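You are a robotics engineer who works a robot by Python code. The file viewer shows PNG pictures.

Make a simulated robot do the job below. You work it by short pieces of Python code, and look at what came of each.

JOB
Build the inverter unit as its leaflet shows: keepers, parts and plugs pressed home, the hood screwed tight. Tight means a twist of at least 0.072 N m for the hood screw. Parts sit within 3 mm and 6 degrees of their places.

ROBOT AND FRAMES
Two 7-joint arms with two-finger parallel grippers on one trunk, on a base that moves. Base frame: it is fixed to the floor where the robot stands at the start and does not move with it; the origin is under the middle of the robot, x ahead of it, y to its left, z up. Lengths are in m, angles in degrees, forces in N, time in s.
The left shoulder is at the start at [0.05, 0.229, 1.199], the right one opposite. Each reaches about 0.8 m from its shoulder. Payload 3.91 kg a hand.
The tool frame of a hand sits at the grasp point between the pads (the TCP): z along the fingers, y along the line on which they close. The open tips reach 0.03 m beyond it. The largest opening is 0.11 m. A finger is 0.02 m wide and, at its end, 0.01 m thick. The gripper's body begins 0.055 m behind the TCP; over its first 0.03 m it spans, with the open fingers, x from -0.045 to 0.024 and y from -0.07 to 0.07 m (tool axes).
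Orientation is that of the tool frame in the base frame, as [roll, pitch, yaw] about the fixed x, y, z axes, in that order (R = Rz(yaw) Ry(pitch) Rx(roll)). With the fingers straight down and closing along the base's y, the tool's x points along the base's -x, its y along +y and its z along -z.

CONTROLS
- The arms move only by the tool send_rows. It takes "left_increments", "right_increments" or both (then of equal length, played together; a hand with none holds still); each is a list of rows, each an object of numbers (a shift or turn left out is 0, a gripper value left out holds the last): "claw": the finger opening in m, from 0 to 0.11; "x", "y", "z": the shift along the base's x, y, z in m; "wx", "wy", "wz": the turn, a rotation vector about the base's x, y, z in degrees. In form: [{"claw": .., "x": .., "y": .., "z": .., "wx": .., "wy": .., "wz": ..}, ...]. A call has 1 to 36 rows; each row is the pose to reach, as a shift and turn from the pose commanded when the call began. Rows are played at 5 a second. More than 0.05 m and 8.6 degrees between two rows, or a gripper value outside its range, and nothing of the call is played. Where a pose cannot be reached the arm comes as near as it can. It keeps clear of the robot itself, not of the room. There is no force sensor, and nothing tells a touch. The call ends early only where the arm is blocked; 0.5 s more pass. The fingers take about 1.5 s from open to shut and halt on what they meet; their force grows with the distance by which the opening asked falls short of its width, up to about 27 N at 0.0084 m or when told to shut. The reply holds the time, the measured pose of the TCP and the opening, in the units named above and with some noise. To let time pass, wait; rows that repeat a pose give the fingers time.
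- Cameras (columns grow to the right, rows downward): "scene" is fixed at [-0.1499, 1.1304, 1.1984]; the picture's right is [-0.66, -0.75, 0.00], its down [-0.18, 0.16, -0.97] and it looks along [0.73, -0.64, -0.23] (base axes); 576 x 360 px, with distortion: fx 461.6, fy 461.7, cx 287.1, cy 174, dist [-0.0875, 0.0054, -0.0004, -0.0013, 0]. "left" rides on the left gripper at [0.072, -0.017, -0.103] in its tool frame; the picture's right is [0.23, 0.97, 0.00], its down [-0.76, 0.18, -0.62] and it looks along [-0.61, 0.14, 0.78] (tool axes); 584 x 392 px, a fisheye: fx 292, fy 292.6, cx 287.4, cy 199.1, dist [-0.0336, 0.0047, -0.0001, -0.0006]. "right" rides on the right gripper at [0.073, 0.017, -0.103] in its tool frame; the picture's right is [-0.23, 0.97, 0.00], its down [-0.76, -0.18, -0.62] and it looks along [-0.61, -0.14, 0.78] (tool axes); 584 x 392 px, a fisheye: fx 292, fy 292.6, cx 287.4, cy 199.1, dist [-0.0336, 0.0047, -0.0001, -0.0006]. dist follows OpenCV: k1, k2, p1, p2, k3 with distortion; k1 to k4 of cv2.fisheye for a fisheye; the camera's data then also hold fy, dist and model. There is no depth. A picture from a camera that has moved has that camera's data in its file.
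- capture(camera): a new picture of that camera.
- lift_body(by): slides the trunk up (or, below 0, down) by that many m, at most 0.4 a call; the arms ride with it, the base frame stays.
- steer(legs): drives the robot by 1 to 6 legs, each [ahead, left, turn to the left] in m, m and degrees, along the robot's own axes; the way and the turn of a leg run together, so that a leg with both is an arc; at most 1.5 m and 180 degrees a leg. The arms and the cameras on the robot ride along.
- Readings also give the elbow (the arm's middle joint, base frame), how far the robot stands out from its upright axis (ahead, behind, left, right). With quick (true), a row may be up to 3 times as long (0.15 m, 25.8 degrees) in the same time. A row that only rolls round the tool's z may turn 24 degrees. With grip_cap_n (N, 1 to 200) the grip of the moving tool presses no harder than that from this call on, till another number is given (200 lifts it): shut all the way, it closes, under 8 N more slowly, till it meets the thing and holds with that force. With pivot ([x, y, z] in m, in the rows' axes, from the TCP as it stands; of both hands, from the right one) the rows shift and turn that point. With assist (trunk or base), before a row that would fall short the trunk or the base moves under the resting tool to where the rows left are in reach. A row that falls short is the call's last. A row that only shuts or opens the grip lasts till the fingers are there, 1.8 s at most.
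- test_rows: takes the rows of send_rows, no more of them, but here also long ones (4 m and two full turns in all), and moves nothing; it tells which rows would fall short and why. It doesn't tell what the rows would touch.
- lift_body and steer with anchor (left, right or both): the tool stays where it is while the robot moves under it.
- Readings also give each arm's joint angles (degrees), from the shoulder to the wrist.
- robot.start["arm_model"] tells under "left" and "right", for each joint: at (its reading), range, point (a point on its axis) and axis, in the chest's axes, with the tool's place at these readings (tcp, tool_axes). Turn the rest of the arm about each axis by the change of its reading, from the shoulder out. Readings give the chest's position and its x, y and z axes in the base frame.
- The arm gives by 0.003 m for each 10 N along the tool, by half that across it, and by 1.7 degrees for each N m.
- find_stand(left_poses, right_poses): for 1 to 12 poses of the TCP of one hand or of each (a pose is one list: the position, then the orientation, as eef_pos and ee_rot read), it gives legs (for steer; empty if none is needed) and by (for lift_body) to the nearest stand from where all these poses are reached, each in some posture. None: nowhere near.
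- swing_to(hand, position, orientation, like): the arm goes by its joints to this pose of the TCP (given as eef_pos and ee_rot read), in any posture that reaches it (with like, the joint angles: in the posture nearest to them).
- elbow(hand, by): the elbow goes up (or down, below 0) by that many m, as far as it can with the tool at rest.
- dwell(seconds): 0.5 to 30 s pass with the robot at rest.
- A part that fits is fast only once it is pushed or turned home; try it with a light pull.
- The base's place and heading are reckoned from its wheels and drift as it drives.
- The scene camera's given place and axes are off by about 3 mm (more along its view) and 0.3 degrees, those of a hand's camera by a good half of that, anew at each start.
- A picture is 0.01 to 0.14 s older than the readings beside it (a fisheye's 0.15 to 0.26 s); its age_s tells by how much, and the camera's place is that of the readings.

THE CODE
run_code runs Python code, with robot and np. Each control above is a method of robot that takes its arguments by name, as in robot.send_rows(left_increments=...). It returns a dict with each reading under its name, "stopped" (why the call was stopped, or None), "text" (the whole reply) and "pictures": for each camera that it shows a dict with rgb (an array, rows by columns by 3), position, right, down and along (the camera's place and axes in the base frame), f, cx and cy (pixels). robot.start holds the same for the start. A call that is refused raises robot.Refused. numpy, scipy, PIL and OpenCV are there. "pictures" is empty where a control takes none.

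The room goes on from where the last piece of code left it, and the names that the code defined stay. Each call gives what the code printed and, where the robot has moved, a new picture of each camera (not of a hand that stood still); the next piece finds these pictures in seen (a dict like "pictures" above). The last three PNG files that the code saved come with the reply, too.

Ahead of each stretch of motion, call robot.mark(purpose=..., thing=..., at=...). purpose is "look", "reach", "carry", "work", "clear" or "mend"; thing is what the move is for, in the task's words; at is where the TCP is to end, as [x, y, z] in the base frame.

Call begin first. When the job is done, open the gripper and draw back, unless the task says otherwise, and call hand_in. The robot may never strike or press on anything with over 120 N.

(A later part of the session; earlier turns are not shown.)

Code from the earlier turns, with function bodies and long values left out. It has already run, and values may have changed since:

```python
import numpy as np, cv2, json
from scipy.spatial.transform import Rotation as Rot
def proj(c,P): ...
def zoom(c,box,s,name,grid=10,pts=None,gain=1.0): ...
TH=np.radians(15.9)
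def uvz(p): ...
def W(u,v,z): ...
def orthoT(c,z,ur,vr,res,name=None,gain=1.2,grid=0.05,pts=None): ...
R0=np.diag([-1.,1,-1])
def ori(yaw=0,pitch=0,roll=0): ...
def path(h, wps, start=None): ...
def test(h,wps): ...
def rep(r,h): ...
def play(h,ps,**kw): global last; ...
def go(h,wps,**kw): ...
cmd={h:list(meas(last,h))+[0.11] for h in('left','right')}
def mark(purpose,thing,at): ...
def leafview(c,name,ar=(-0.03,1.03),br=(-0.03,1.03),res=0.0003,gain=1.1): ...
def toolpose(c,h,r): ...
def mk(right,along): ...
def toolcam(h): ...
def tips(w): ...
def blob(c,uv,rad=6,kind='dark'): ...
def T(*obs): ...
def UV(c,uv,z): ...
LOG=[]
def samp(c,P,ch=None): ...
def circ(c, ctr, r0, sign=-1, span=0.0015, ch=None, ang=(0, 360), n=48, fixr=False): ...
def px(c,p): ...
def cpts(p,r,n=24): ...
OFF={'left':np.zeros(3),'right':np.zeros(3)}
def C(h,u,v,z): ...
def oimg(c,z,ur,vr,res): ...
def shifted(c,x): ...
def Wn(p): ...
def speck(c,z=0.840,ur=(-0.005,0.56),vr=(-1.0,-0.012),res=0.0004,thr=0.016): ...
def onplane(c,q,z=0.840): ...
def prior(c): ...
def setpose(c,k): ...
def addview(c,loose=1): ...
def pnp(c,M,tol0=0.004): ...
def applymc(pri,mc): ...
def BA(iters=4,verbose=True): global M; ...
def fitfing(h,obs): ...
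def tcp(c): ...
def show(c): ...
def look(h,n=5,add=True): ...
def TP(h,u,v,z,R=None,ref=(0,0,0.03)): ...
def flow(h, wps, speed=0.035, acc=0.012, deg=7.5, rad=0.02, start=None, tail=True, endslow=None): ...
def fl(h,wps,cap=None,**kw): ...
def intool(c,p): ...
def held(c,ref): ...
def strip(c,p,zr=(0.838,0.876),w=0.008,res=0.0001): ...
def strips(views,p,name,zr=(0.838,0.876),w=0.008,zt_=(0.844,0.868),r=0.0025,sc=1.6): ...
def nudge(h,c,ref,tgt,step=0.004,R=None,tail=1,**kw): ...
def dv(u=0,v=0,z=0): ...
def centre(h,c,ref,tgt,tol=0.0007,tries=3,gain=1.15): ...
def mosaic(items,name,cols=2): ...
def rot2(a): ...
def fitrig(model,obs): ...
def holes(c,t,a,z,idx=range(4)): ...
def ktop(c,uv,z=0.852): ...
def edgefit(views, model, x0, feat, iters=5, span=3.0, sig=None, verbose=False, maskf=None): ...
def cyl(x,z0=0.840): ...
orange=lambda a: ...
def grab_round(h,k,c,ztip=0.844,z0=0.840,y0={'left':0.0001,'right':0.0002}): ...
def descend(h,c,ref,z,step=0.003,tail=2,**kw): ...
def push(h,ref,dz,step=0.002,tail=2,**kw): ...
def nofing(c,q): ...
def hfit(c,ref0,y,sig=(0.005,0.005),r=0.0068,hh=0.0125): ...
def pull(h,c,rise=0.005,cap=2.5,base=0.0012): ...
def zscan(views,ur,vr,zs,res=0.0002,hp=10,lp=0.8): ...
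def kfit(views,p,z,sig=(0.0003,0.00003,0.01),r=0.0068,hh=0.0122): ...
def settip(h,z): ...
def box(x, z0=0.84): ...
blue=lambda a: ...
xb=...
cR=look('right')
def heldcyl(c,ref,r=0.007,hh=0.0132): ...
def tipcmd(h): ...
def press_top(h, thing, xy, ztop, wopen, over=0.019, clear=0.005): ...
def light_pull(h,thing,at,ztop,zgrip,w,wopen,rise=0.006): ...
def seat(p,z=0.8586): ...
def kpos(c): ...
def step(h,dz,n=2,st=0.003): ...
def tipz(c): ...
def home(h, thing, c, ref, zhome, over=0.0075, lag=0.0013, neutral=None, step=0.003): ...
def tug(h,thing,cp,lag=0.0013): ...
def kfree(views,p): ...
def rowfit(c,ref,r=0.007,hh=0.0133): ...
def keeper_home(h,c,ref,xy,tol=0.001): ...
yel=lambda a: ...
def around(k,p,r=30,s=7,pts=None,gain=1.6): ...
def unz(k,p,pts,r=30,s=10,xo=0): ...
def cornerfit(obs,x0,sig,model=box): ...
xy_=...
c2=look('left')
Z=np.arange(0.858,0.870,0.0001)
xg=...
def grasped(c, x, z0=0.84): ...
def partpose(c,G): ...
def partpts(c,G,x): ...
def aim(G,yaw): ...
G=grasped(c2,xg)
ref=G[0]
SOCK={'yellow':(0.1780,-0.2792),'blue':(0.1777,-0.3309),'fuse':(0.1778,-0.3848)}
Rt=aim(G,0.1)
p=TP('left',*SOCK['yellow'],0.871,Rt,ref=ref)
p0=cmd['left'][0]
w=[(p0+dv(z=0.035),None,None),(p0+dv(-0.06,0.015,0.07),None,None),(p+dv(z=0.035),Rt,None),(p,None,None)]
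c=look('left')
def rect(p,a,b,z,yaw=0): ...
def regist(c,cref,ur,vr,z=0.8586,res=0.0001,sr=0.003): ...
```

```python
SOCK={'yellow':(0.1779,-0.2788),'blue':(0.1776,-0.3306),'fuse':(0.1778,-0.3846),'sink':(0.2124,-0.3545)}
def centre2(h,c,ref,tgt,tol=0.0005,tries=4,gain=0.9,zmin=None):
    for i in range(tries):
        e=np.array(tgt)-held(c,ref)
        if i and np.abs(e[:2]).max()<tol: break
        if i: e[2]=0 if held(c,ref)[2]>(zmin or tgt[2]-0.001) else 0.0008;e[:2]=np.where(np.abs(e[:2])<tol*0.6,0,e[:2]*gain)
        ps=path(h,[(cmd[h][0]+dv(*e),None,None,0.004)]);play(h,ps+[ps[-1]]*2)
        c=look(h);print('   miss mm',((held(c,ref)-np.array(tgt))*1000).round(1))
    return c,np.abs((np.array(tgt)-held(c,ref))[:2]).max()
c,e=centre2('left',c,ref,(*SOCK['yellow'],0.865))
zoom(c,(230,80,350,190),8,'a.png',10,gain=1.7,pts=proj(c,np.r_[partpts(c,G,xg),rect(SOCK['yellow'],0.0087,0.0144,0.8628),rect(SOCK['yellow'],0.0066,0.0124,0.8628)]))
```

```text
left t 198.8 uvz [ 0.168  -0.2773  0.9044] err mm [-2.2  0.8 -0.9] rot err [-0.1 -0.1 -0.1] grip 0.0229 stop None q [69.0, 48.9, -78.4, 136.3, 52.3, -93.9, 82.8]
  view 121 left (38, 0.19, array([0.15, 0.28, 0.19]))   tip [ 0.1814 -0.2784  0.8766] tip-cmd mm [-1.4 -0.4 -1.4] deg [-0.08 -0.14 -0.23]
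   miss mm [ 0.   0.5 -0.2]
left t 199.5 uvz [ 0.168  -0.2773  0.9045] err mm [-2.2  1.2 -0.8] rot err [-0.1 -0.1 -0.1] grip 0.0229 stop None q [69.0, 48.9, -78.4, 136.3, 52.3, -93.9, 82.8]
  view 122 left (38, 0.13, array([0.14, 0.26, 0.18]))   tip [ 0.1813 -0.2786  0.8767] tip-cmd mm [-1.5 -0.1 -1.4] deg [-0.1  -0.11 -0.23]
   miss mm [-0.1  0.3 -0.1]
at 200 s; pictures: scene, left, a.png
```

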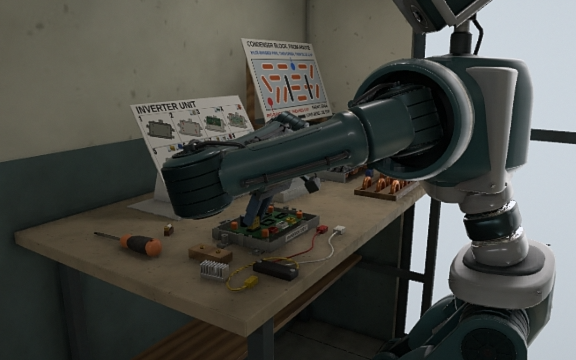

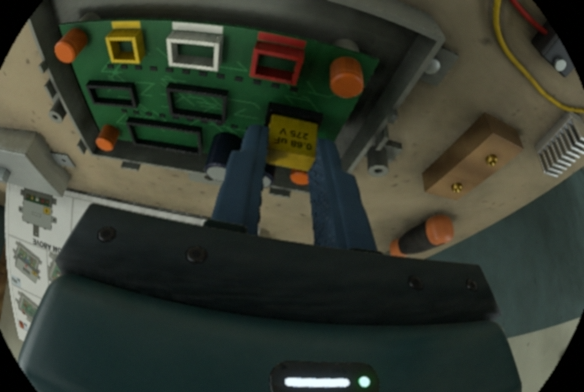

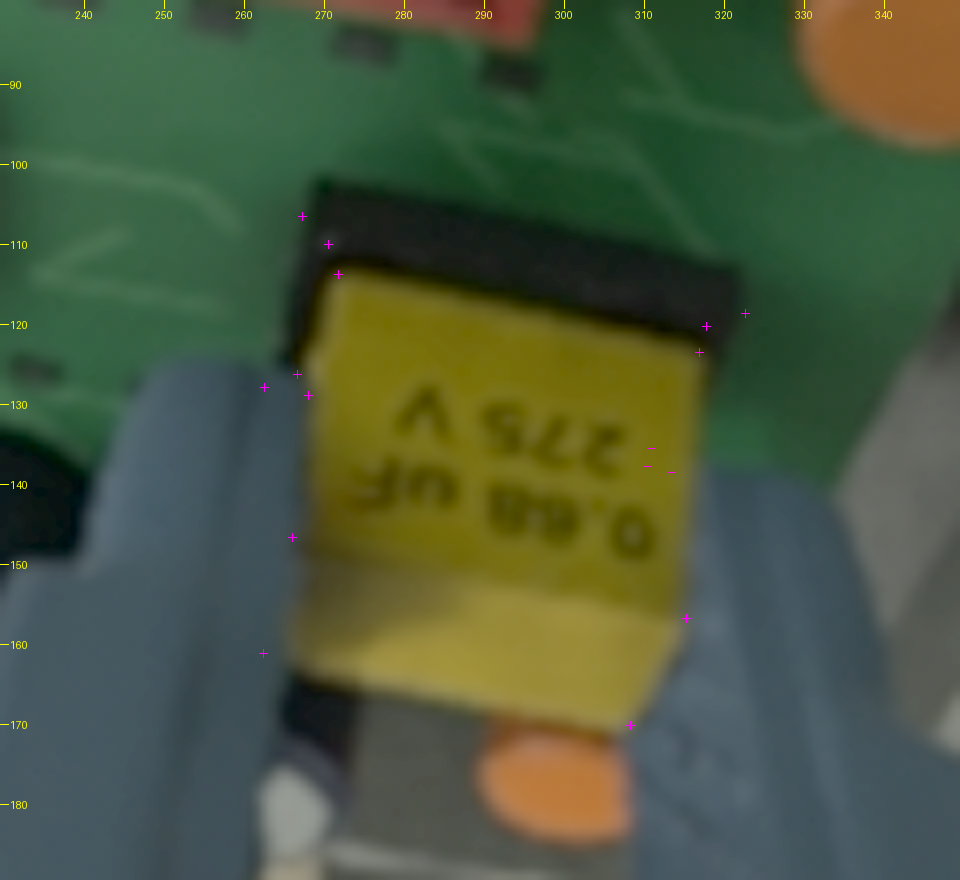

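```python
def enter(h,c,ref,zgoal=0.8592):
    dz=held(c,ref)[2]-zgoal;ps=path(h,[(cmd[h][0]-dv(z=dz),None,None,0.002)]);play(h,ps+[ps[-1]]*2);c=look(h);print('   entered to',held(c,ref));return c
def finish(h,thing,c,ref,wopen,zhome=0.8586,over=0.0075,tolz=0.0008):
    cp=home(h,thing,c,ref,zhome,over=over)
    if held(cp,ref)[2]>zhome+tolz: print('not down');return [c,cp]
    ct,r=tug(h,thing,cp)
    if r>0.0004: print('came up');return [cp,ct]
    go(h,[(None,None,wopen)]);cr=look(h);print('   sprang mm',round((tipz(cr)-tipz(ct))*1000,2))
    return [cp,ct,cr]
mark('carry','yellow capacitor',cmd['left'][0]-dv(z=0.006))
c=enter('left',c,ref);cs=[c]
if held(c,ref)[2]<0.8618: cs=finish('left','yellow capacitor',c,ref,0.033)
mosaic([zoom(k,(250,95,335,185),6,'a.png',10,gain=1.7,pts=proj(k,box(np.r_[SOCK['yellow'],0,xg[3:]],0.8586))) for k in cs],'a.png',3)
```

```text
left t 200.6 uvz [ 0.1682 -0.2775  0.8999] err mm [-2.   1.   0.3] rot err [-0.1 -0.2 -0.3] grip 0.0229 stop None q [69.9, 49.3, -80.0, 136.2, 52.1, -92.6, 83.2]
  view 123 left (32, 0.11, array([0.15, 0.28, 0.19]))   tip [ 0.1817 -0.2786  0.8728] tip-cmd mm [-1.2 -0.1  0.5] deg [-0.26 -0.15 -0.27]
   entered to [ 0.1781 -0.2784  0.8611]
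left t 201.9 uvz [ 0.1674 -0.2782  0.8972] err mm [-2.8  0.3  7.6] rot err [-0.1 -0.8 -0.2] grip 0.0229 stop None q [69.3, 49.2, -80.3, 136.2, 50.8, -92.4, 83.4]
  view 124 left (34, 0.12, array([0.13, 0.27, 0.18]))   tip [ 0.1819 -0.279   0.8701] tip-cmd mm [-1.  -0.4  7.7] deg [-0.26 -0.7  -0.24]
   pressed: part bottom [ 0.1785 -0.2788  0.8583]
left t 203.2 uvz [ 0.1672 -0.2781  0.8977] err mm [-3.   0.4 -1.2] rot err [-0.2 -0.1 -0.1] grip 0.0229 stop None q [69.5, 49.2, -80.0, 136.2, 51.6, -92.7, 83.3]
  view 125 left (37, 0.14, array([0.14, 0.26, 0.19]))   tip [ 0.1814 -0.279   0.8704] tip-cmd mm [-1.4 -0.5 -1.3] deg [-0.23 -0.17 -0.26]
   tug: hand rose mm 0.3
left t 203.8 uvz [ 0.1696 -0.2777  0.898 ] err mm [-0.6  0.8 -0.9] rot err [-0.2 -0.1 -0.1] grip 0.033 stop None q [69.6, 49.2, -79.9, 136.2, 51.9, -92.8, 83.2]
  view 126 left (33, 0.15, array([0.15, 0.27, 0.19]))   tip [ 0.1813 -0.2786  0.8713] tip-cmd mm [-1.6 -0.1 -0.3] deg [-0.27 -0.05 -0.15]
   sprang mm 0.97
at 204 s; pictures: scene, left, a.png
```

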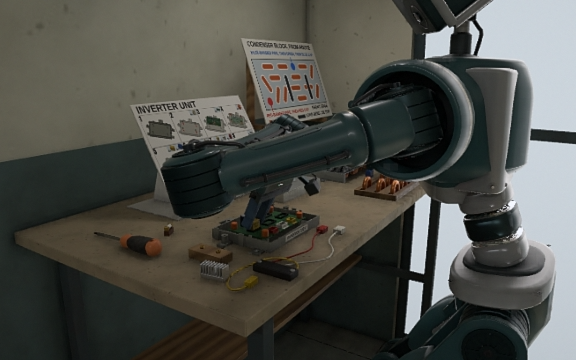

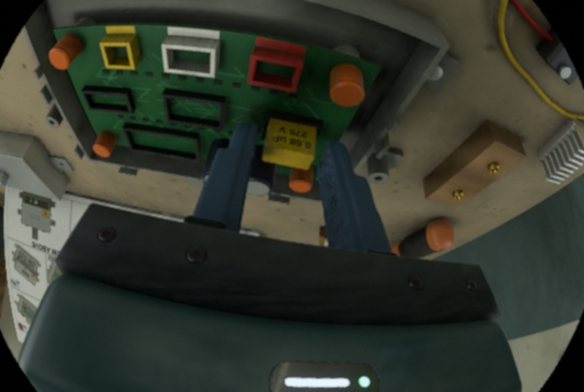

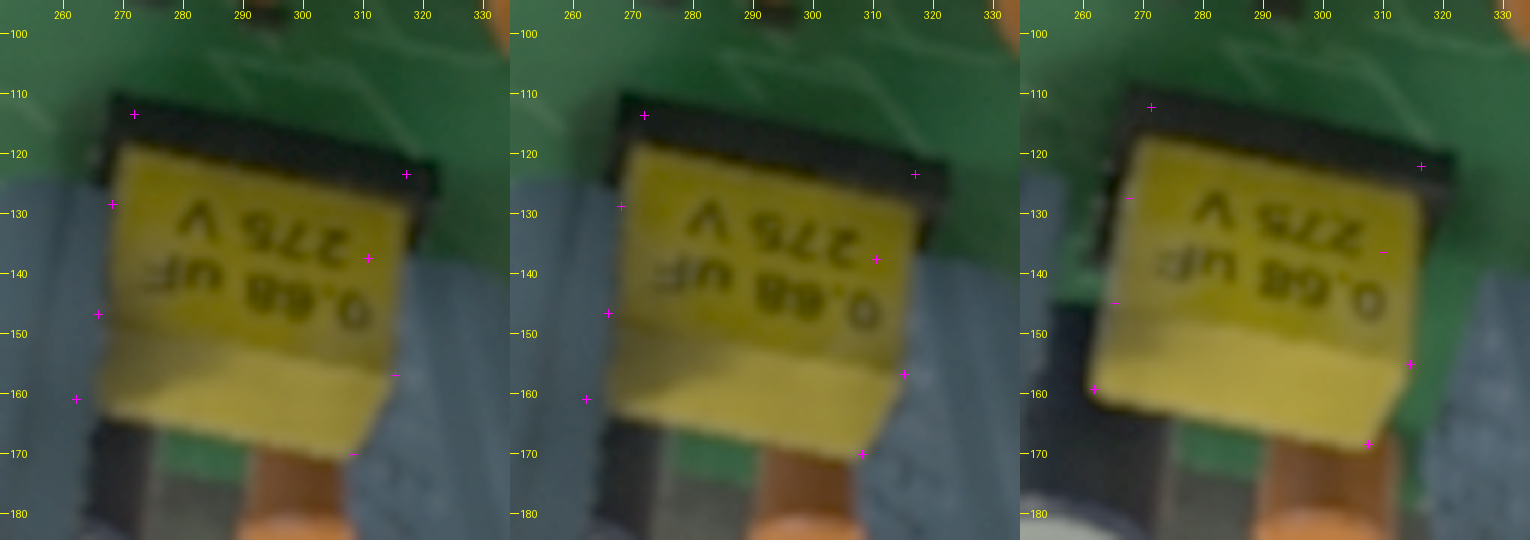

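```python
p0=cmd['left'][0];Rh=ori(yaw=5);p=TP('left',0.124,-0.094,0.895,Rh);mark('clear','yellow capacitor',p)
fl('left',[(p0+dv(z=0.05),None,None),(p+dv(z=0.02),Rh,0.034),(p,None,None)],rad=0.025,speed=0.04)
cH=look('left')
xb,e=edgefit([cR,LOG[11],LOG[18]],box,xb,blue,span=3,iters=6,sig=[0.01,0.01,0.5,0.005,0.005,0.005]);print(xb.round(4),np.degrees(xb[2]),e)
OFF['right']=dv(0.0,0.001,0.001)
p=TP('right',xb[0],xb[1],0.851);mark('reach','blue relay',p)
fl('right',[(p+dv(z=0.025),None,None),(p,None,None)],acc=0.009,rad=0.01)
cg=look('right')
zoom(cg,(230,100,350,200),7,'a.png',10,gain=1.5,pts=proj(cg,box(xb)))
mosaic([around(k,(0.125,-0.094,0.855),r=55,s=6) for k in(cH,LOG[120])],'b.png',2)
```

```text
left t 206.5 uvz [ 0.1251 -0.0929  0.9255] err mm [0.1 1.9 0.5] rot err [-0.1 -0.   0. ] grip 0.0341 stop None q [68.3, 82.5, -67.7, 127.5, 88.3, -92.2, 49.4]
  view 127 left (36, 0.11, array([0.22, 0.21, 0.2 ]))   tip [ 0.1245 -0.094   0.8959] tip-cmd mm [-0.5  0.8  0.9] deg [-0.07  0.04 -0.03]
[ 0.1881 -0.9277  0.0051  0.0077  0.0133  0.0228] 0.2903460023543463 0.19
right t 208.3 uvz [ 0.1829 -0.9302  0.8795] err mm [ 1.1 -1.5  0.2] rot err [ 0.1  0.  -0.1] grip 0.0401 stop None q [96.2, 91.5, -105.6, 103.2, -94.8, 69.1, -167.8]
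  view 128 right (29, 0.08, array([0.31, 0.22, 0.26]))   tip [ 0.1888 -0.9296  0.851 ] tip-cmd mm [ 0.7 -1.   1. ] deg [ 0.05  0.15 -0.12]
at 208 s; pictures: scene, right, left, a.png, b.png
```

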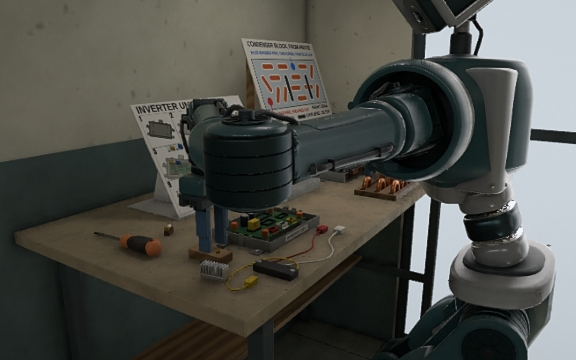

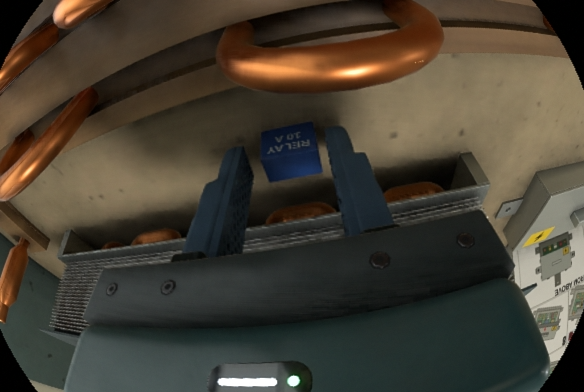

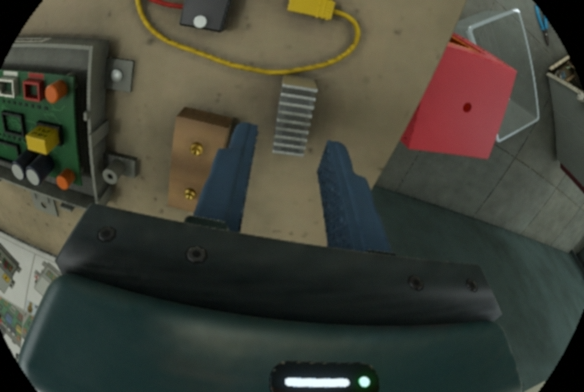

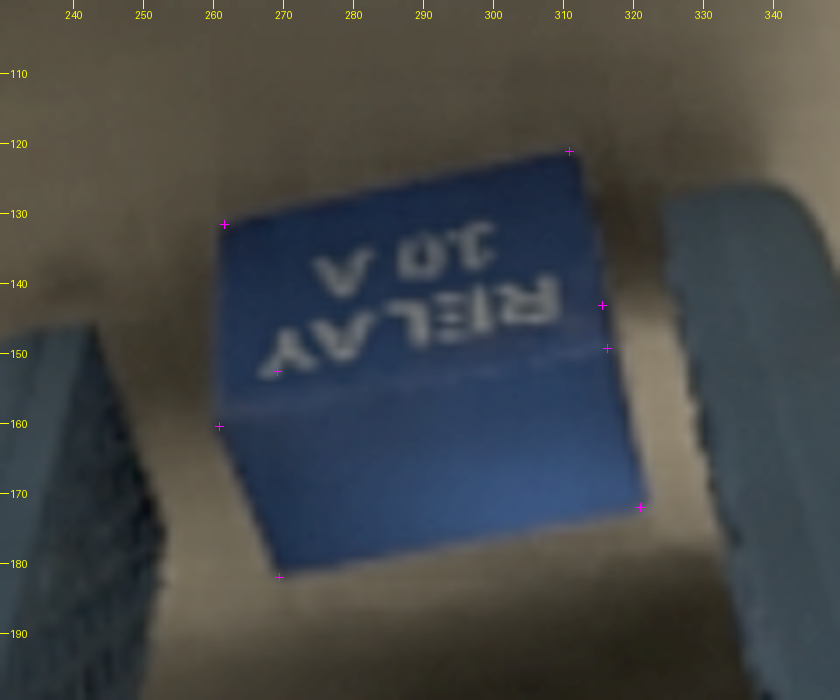

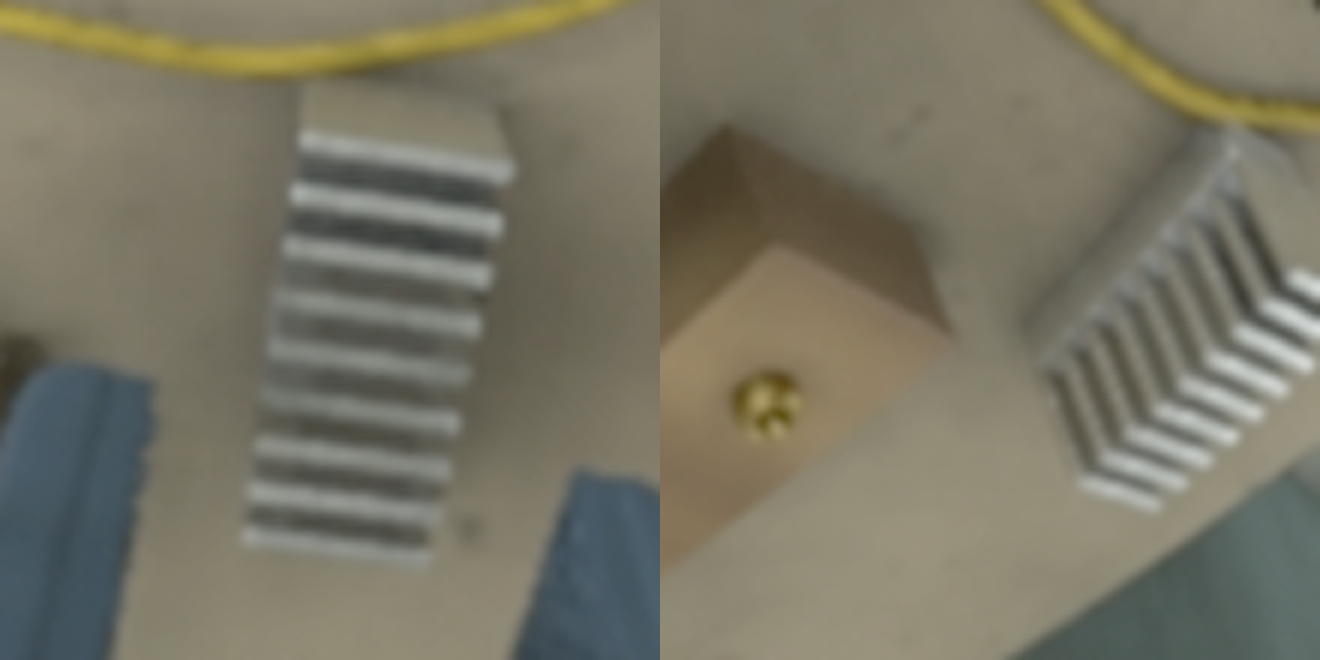

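```python
zoom(cg,(0,0,584,392),2,'a.png',50,gain=1.3,pts=proj(cg,box(xb)))
zoom(cH,(0,0,584,392),2,'b.png',50,gain=1.3)
s=robot.capture(camera='scene')['pictures']['scene'];zoom(s,(0,0,576,360),2,'c.png',50)
print(xb, len(LOG))
```

```text
[ 0.18805269 -0.92767904  0.00506749  0.00771681  0.01331663  0.02279759] 129
at 208 s; pictures: a.png, b.png, c.png
```

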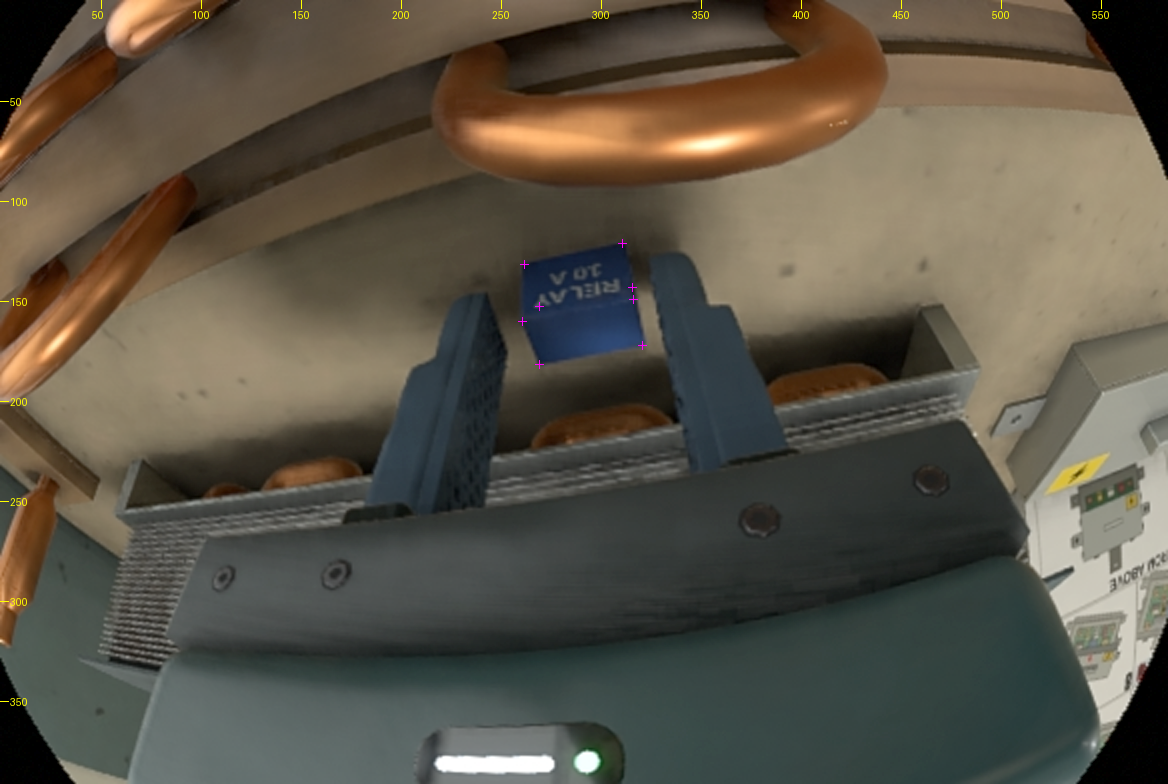

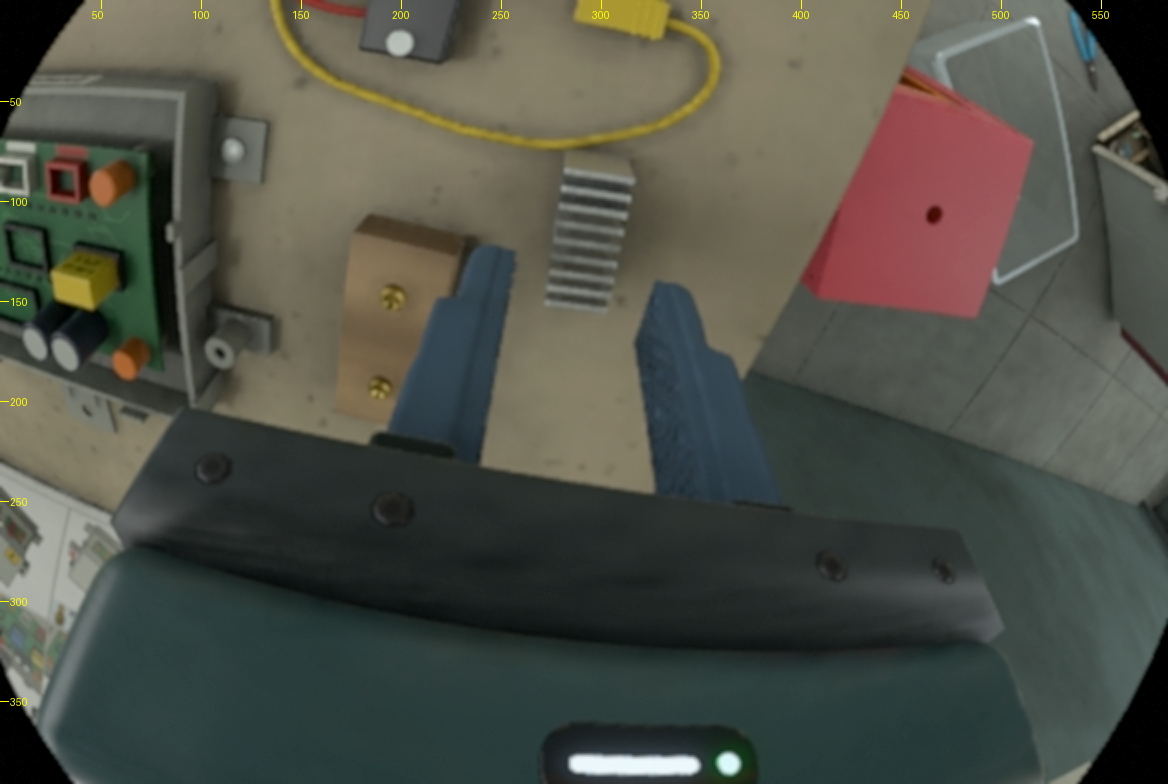

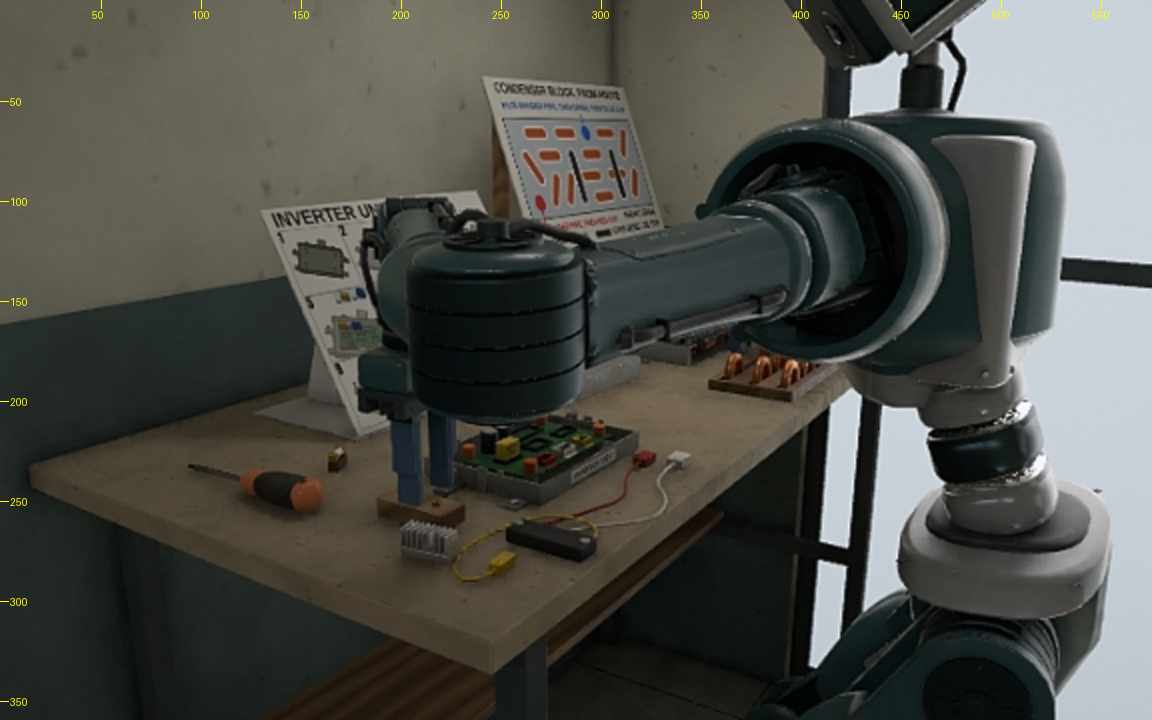

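```python
h='right'
mark('reach','blue relay',cmd[h][0]+dv(v=0.0012))
go(h,[(cmd[h][0]+dv(v=0.0012),None,0.034),(None,None,0.0),(None,None,None)])
c2=look(h)
zoom(c2,(240,100,350,210),9,'a.png',10,gain=1.6,pts=proj(c2,box(xb)))
```

```text
right t 209.3 uvz [ 0.1823 -0.9271  0.8805] err mm [0.5 0.4 1.2] rot err [ 0.1  0.  -0.1] grip 0.0268 stop None q [96.1, 91.4, -105.6, 103.3, -94.9, 69.2, -167.5]
  view 129 right (30, 0.11, array([0.32, 0.24, 0.27]))   tip [ 0.1888 -0.928   0.8511] tip-cmd mm [ 0.8 -0.6  1.1] deg [ 0.05  0.12 -0.1 ]
at 209 s; pictures: scene, right, a.png
```

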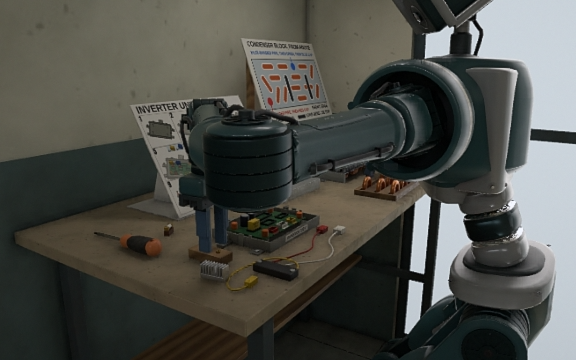

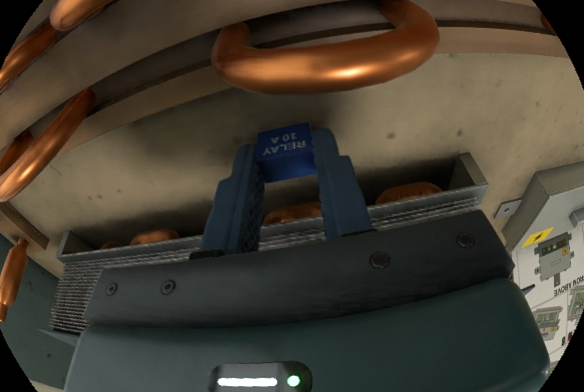

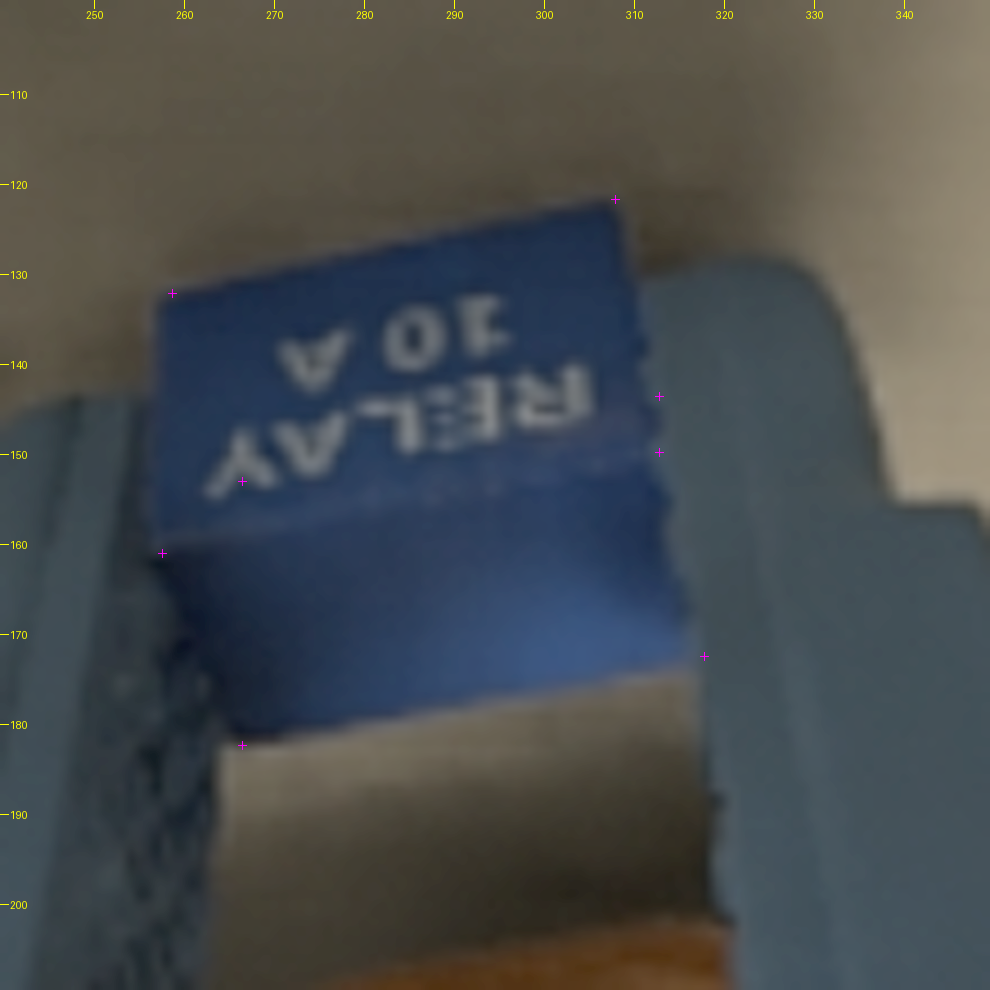

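```python
xg=cornerfit([(c2,[(256.6,132.5),(308.3,121.4),(256.5,160.5),(264.7,182.5),(317,173.3)])],xb,[0.001,0.001,0.02,0.0002,0.0003,0.0002])
G=grasped(c2,xg);ref=G[0];print(ref*1000)
Rt=aim(G,0.1);print((Rot.from_euler('z',-TH)*Rt*Rot.from_matrix(R0).inv()).as_euler('xyz',degrees=True))
p0=cmd[h][0];pt=TP(h,*SOCK['blue'],0.872,Rt,ref)
print(uvz(p0),uvz(pt),tipcmd('left'))
wp=[(p0+dv(u=-0.004,z=0.085),None,None),(W(uvz(pt)[0],-0.42,uvz(p0)[2]+0.085),Rt,None),(pt+dv(z=0.02),Rt,None),(pt,Rt,None)]
test(h,wp)
```

```text
[ 0.1881 -0.9282 -0.0113  0.0079  0.0137  0.0227] -0.6 0.67
[ 2.95218696 -0.11244397 40.67802663]
[  0.05241387 -11.87979805   0.9361143 ]
[ 0.1818 -0.9275  0.8793] [ 0.1721 -0.3316  0.9114] [ 0.125  -0.0948  0.895 ]
every row is in reach
at 209 s; pictures: scene
```

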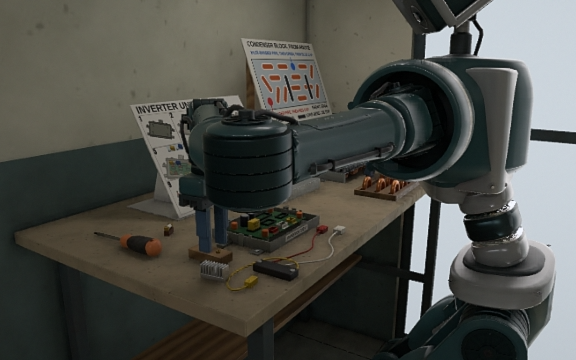

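```python
Rt=aim(G,-0.3);pt=TP(h,*SOCK['blue'],0.872,Rt,ref)
mark('carry','blue relay',pt)
wp=[(p0+dv(u=-0.004,z=0.085),None,None),(W(uvz(pt)[0],-0.40,uvz(p0)[2]+0.085),Rt,None),(pt+dv(z=0.025),Rt,None),(pt,Rt,None)]
ps=flow(h,wp,speed=0.045,acc=0.012,rad=0.025);play(h,ps+[ps[-1]])
c=look(h);print(partpose(c,G))
zoom(c,(220,70,370,220),6,'a.png',10,gain=1.6,pts=np.r_[proj(c,partpts(c,G,xg)),proj(c,box([*SOCK['blue'],0,0.0084,0.0142,0.0],0.8628))])
```

```text
right t 214.1 uvz [ 0.1724 -0.3315  0.9105] err mm [ 0.3  0.1 -0.9] rot err [-0.1  0.1  0.2] grip 0.0268 stop None q [96.6, -2.6, -100.3, 94.7, -96.1, 80.4, -82.5]
  view 130 right (102, 0.09, array([0.11, 0.13, 0.09]))   tip [ 0.1791 -0.3316  0.8816] tip-cmd mm [ 0.8 -0.1 -0.5] deg [-0.16 -0.02  0.11]
(array([ 0.1784, -0.3317,  0.8705]), array([-0.16, -0.02, -0.19]))
at 214 s; pictures: scene, right, a.png
```

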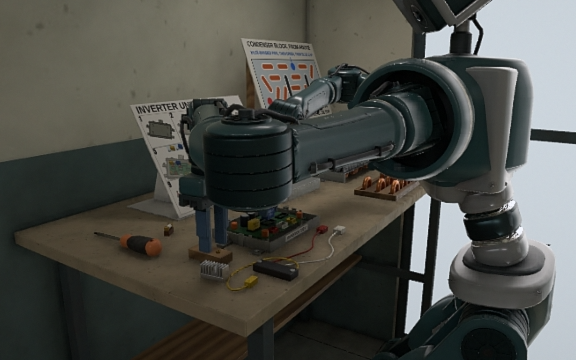

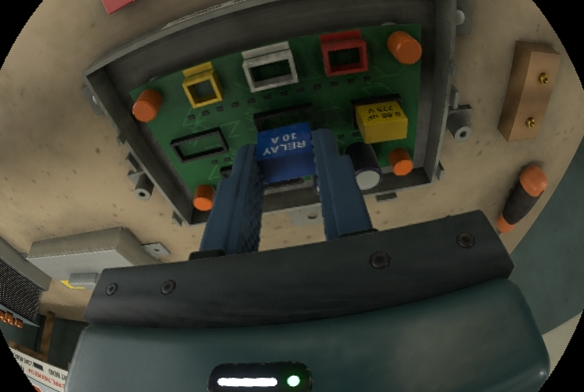

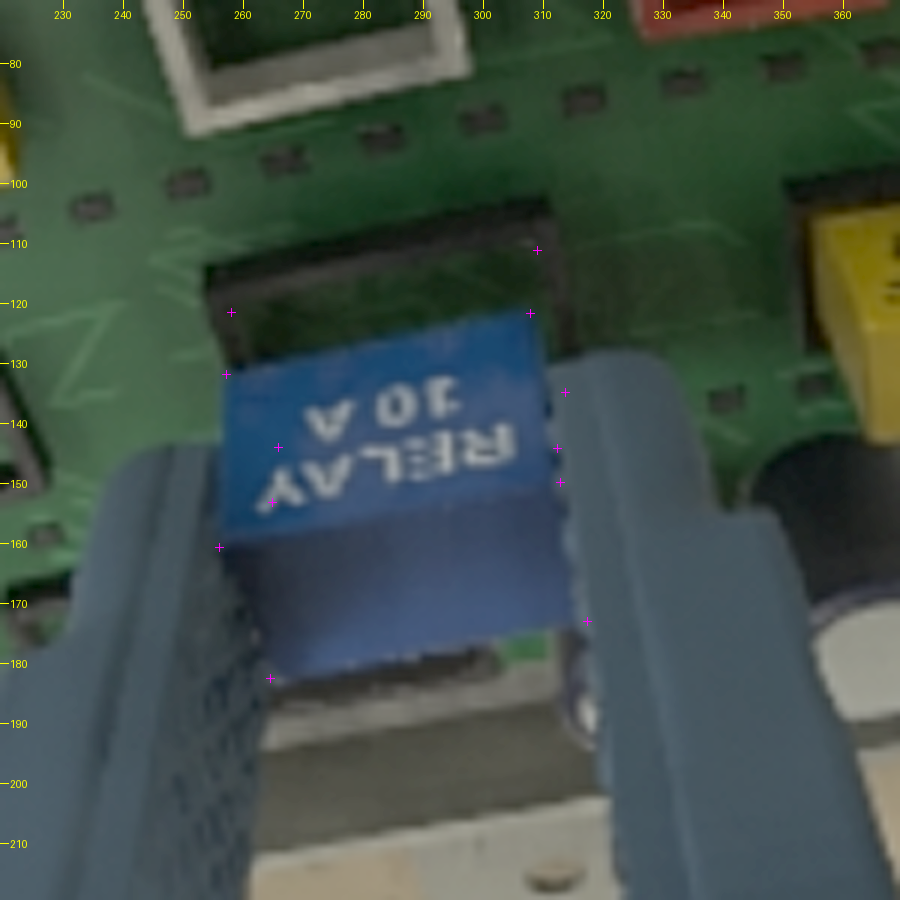

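```python
mark('carry','blue relay',TP(h,*SOCK['blue'],0.859,None,ref))
c,e=centre2(h,c,ref,(*SOCK['blue'],0.865))
zoom(c,(220,70,370,220),6,'a.png',10,gain=1.6,pts=np.r_[proj(c,partpts(c,G,xg)),proj(c,box([*SOCK['blue'],0,0.0084,0.0142,0.0],0.8628))])
if e<0.0006:
    c=enter(h,c,ref);print(partpose(c,G))
    zoom(c,(220,70,370,220),6,'b.png',10,gain=1.6,pts=proj(c,partpts(c,G,xg)))
```

```text
right t 215.0 uvz [ 0.1728 -0.3294  0.9078] err mm [1.5 1.1 1.9] rot err [-0.  -0.   0.2] grip 0.0268 stop None q [96.3, -3.0, -100.6, 94.3, -96.4, 80.1, -82.4]
  view 131 right (102, 0.1, array([0.11, 0.14, 0.09]))   tip [ 0.1791 -0.3292  0.8781] tip-cmd mm [1.6 1.2 1.5] deg [-0.15 -0.02  0.08]
   miss mm [0.8 1.3 2. ]
right t 215.7 uvz [ 0.1726 -0.3293  0.9053] err mm [ 2.   2.3 -0.6] rot err [-0.  -0.   0.2] grip 0.0268 stop None q [96.2, -2.8, -100.7, 94.6, -96.6, 80.0, -82.2]
  view 132 right (92, 0.1, array([0.11, 0.13, 0.1 ]))   tip [ 0.1784 -0.3305  0.877 ] tip-cmd mm [1.7 1.1 0.4] deg [-0.14 -0.03  0.14]
   miss mm [0.1 0.  0.9]
right t 217.0 uvz [ 0.1716 -0.3323  0.8989] err mm [ 1.  -0.7 -0.3] rot err [-0.1  0.1  0.2] grip 0.0268 stop None q [96.7, -2.9, -102.0, 94.9, -96.3, 78.7, -81.7]
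  view 133 right (81, 0.09, array([0.11, 0.13, 0.1 ]))   tip [ 0.1769 -0.3317  0.8706] tip-cmd mm [ 0.2 -0.2  0.8] deg [-0.14 -0.02  0.12]
   entered to [ 0.1762 -0.3319  0.8596]
(array([ 0.1762, -0.3319,  0.8596]), array([-0.14, -0.02, -0.18]))
at 217 s; pictures: scene, right, a.png, b.png
```

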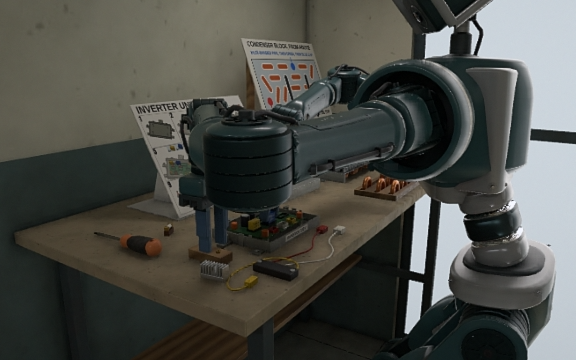

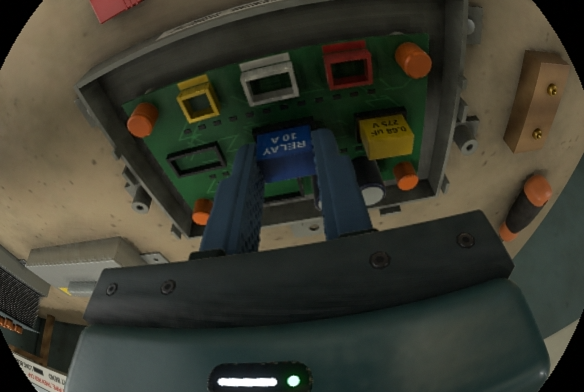

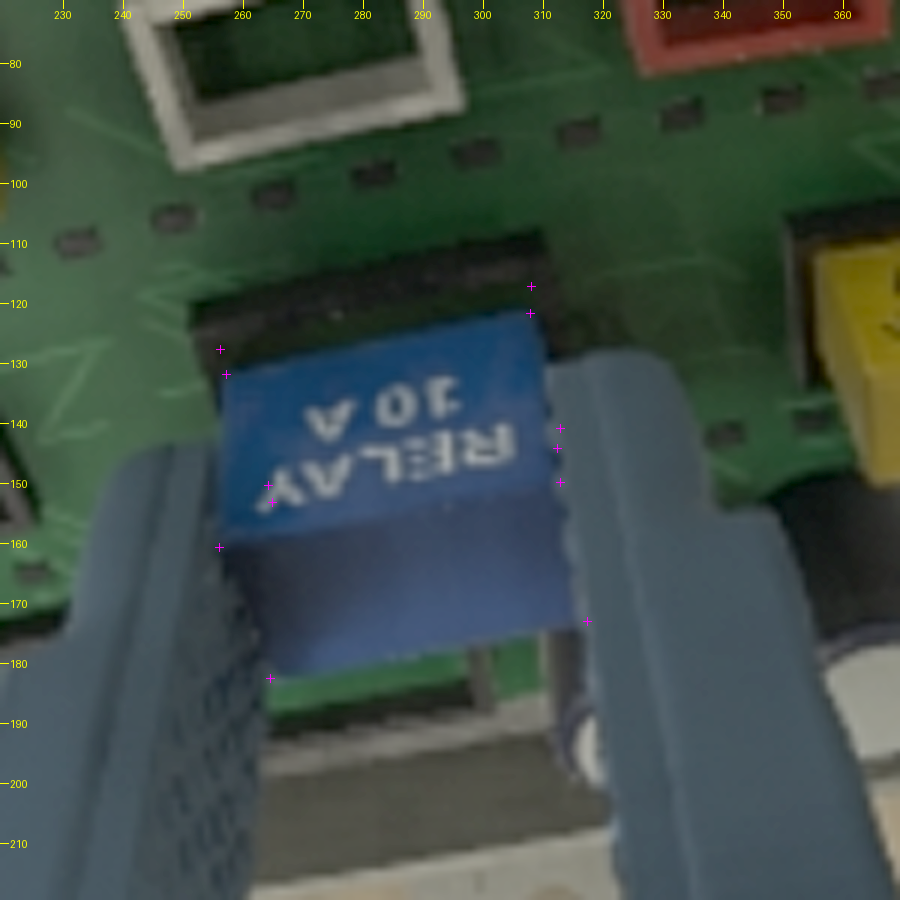

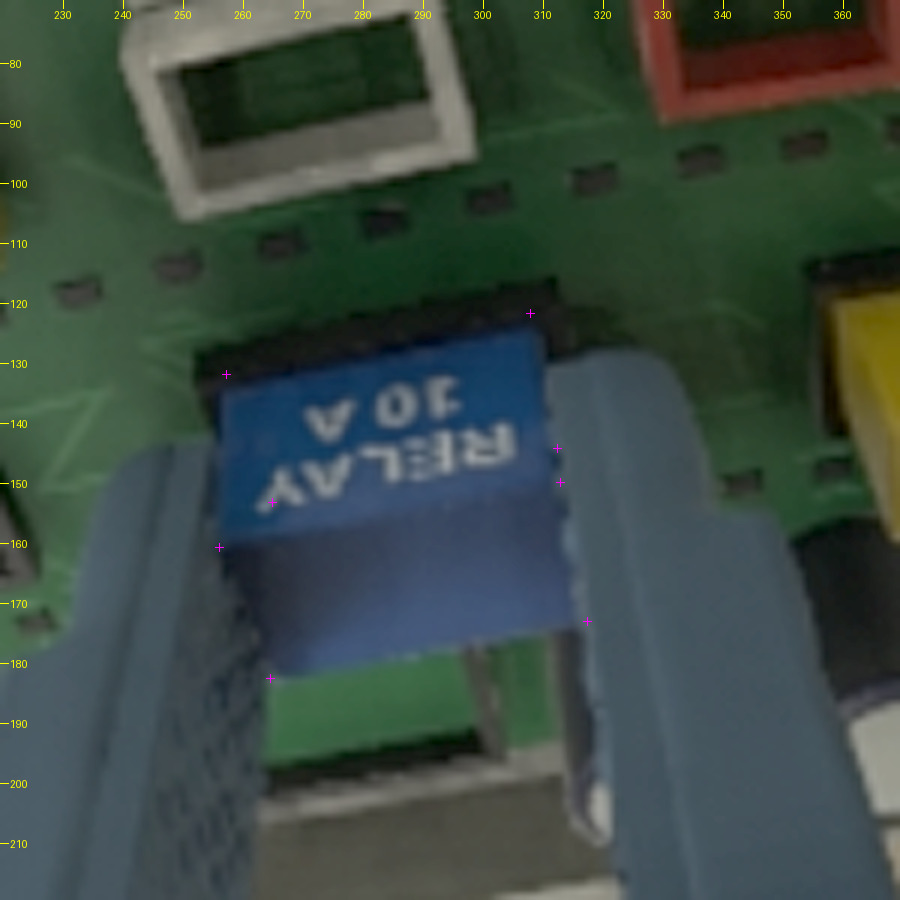

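```python
mark('work','blue relay',cmd[h][0]-dv(z=0.001))
dz=held(c,ref)[2]-0.8586
ps=path(h,[(cmd[h][0]+dv(0.0007,0.0006,-dz-0.0075),None,None,0.003)]);play(h,ps+[ps[-1]]*2);cp=look(h);print('pressed',partpose(cp,G))
zoom(cp,(220,70,370,220),6,'a.png',10,gain=1.6,pts=proj(cp,partpts(cp,G,xg)))
if held(cp,ref)[2]<0.8594:
    ct,r=tug(h,'blue relay',cp);print(partpose(ct,G))
    zoom(ct,(220,70,370,220),6,'b.png',10,gain=1.6,pts=proj(ct,partpts(ct,G,xg)))
    if r<0.0004:
        mark('clear','blue relay',cmd[h][0])
        go(h,[(None,None,0.036)]);cr=look(h);print('   sprang mm',round((tipz(cr)-tipz(ct))*1000,2))
        zoom(cr,(220,70,370,220),6,'c.png',10,gain=1.6,pts=proj(cr,partpts(ct,G,xg)))
```

```text
right t 218.1 uvz [ 0.1712 -0.3318  0.8972] err mm [-0.1 -0.8  6.5] rot err [-0.1 -0.2  0.2] grip 0.0268 stop None q [96.4, -3.1, -102.2, 94.6, -96.7, 78.6, -81.7]
  view 134 right (85, 0.11, array([0.11, 0.13, 0.1 ]))   tip [ 0.1774 -0.3312  0.8692] tip-cmd mm [-0.1 -0.3  7.8] deg [-0.13 -0.21  0.08]
pressed (array([ 0.1767, -0.3314,  0.8581]), array([-0.13, -0.21, -0.22]))
right t 219.5 uvz [ 0.1721 -0.331   0.8985] err mm [ 0.8  0.  -0.5] rot err [-0.1  0.1  0.2] grip 0.0268 stop None q [96.5, -3.1, -102.1, 94.5, -96.4, 78.6, -81.9]
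  view 135 right (80, 0.09, array([0.12, 0.13, 0.1 ]))   tip [ 0.1783 -0.3307  0.8696] tip-cmd mm [ 0.8  0.3 -0.1] deg [-0.14  0.05  0.03]
   tug: hand rose mm 0.39
(array([ 0.1776, -0.3308,  0.8585]), array([-0.14,  0.05, -0.27]))
right t 220.1 uvz [ 0.1719 -0.3304  0.9002] err mm [0.6 0.6 1.2] rot err [-0.  -0.   0.2] grip 0.0359 stop None q [96.6, -3.0, -102.0, 94.6, -96.3, 78.7, -81.9]
  view 136 right (75, 0.09, array([0.12, 0.14, 0.1 ]))   tip [ 0.1784 -0.3304  0.871 ] tip-cmd mm [0.9 0.6 1.3] deg [-0.03 -0.05  0.03]
   sprang mm 1.42
at 220 s; pictures: scene, right, a.png, b.png, c.png
```

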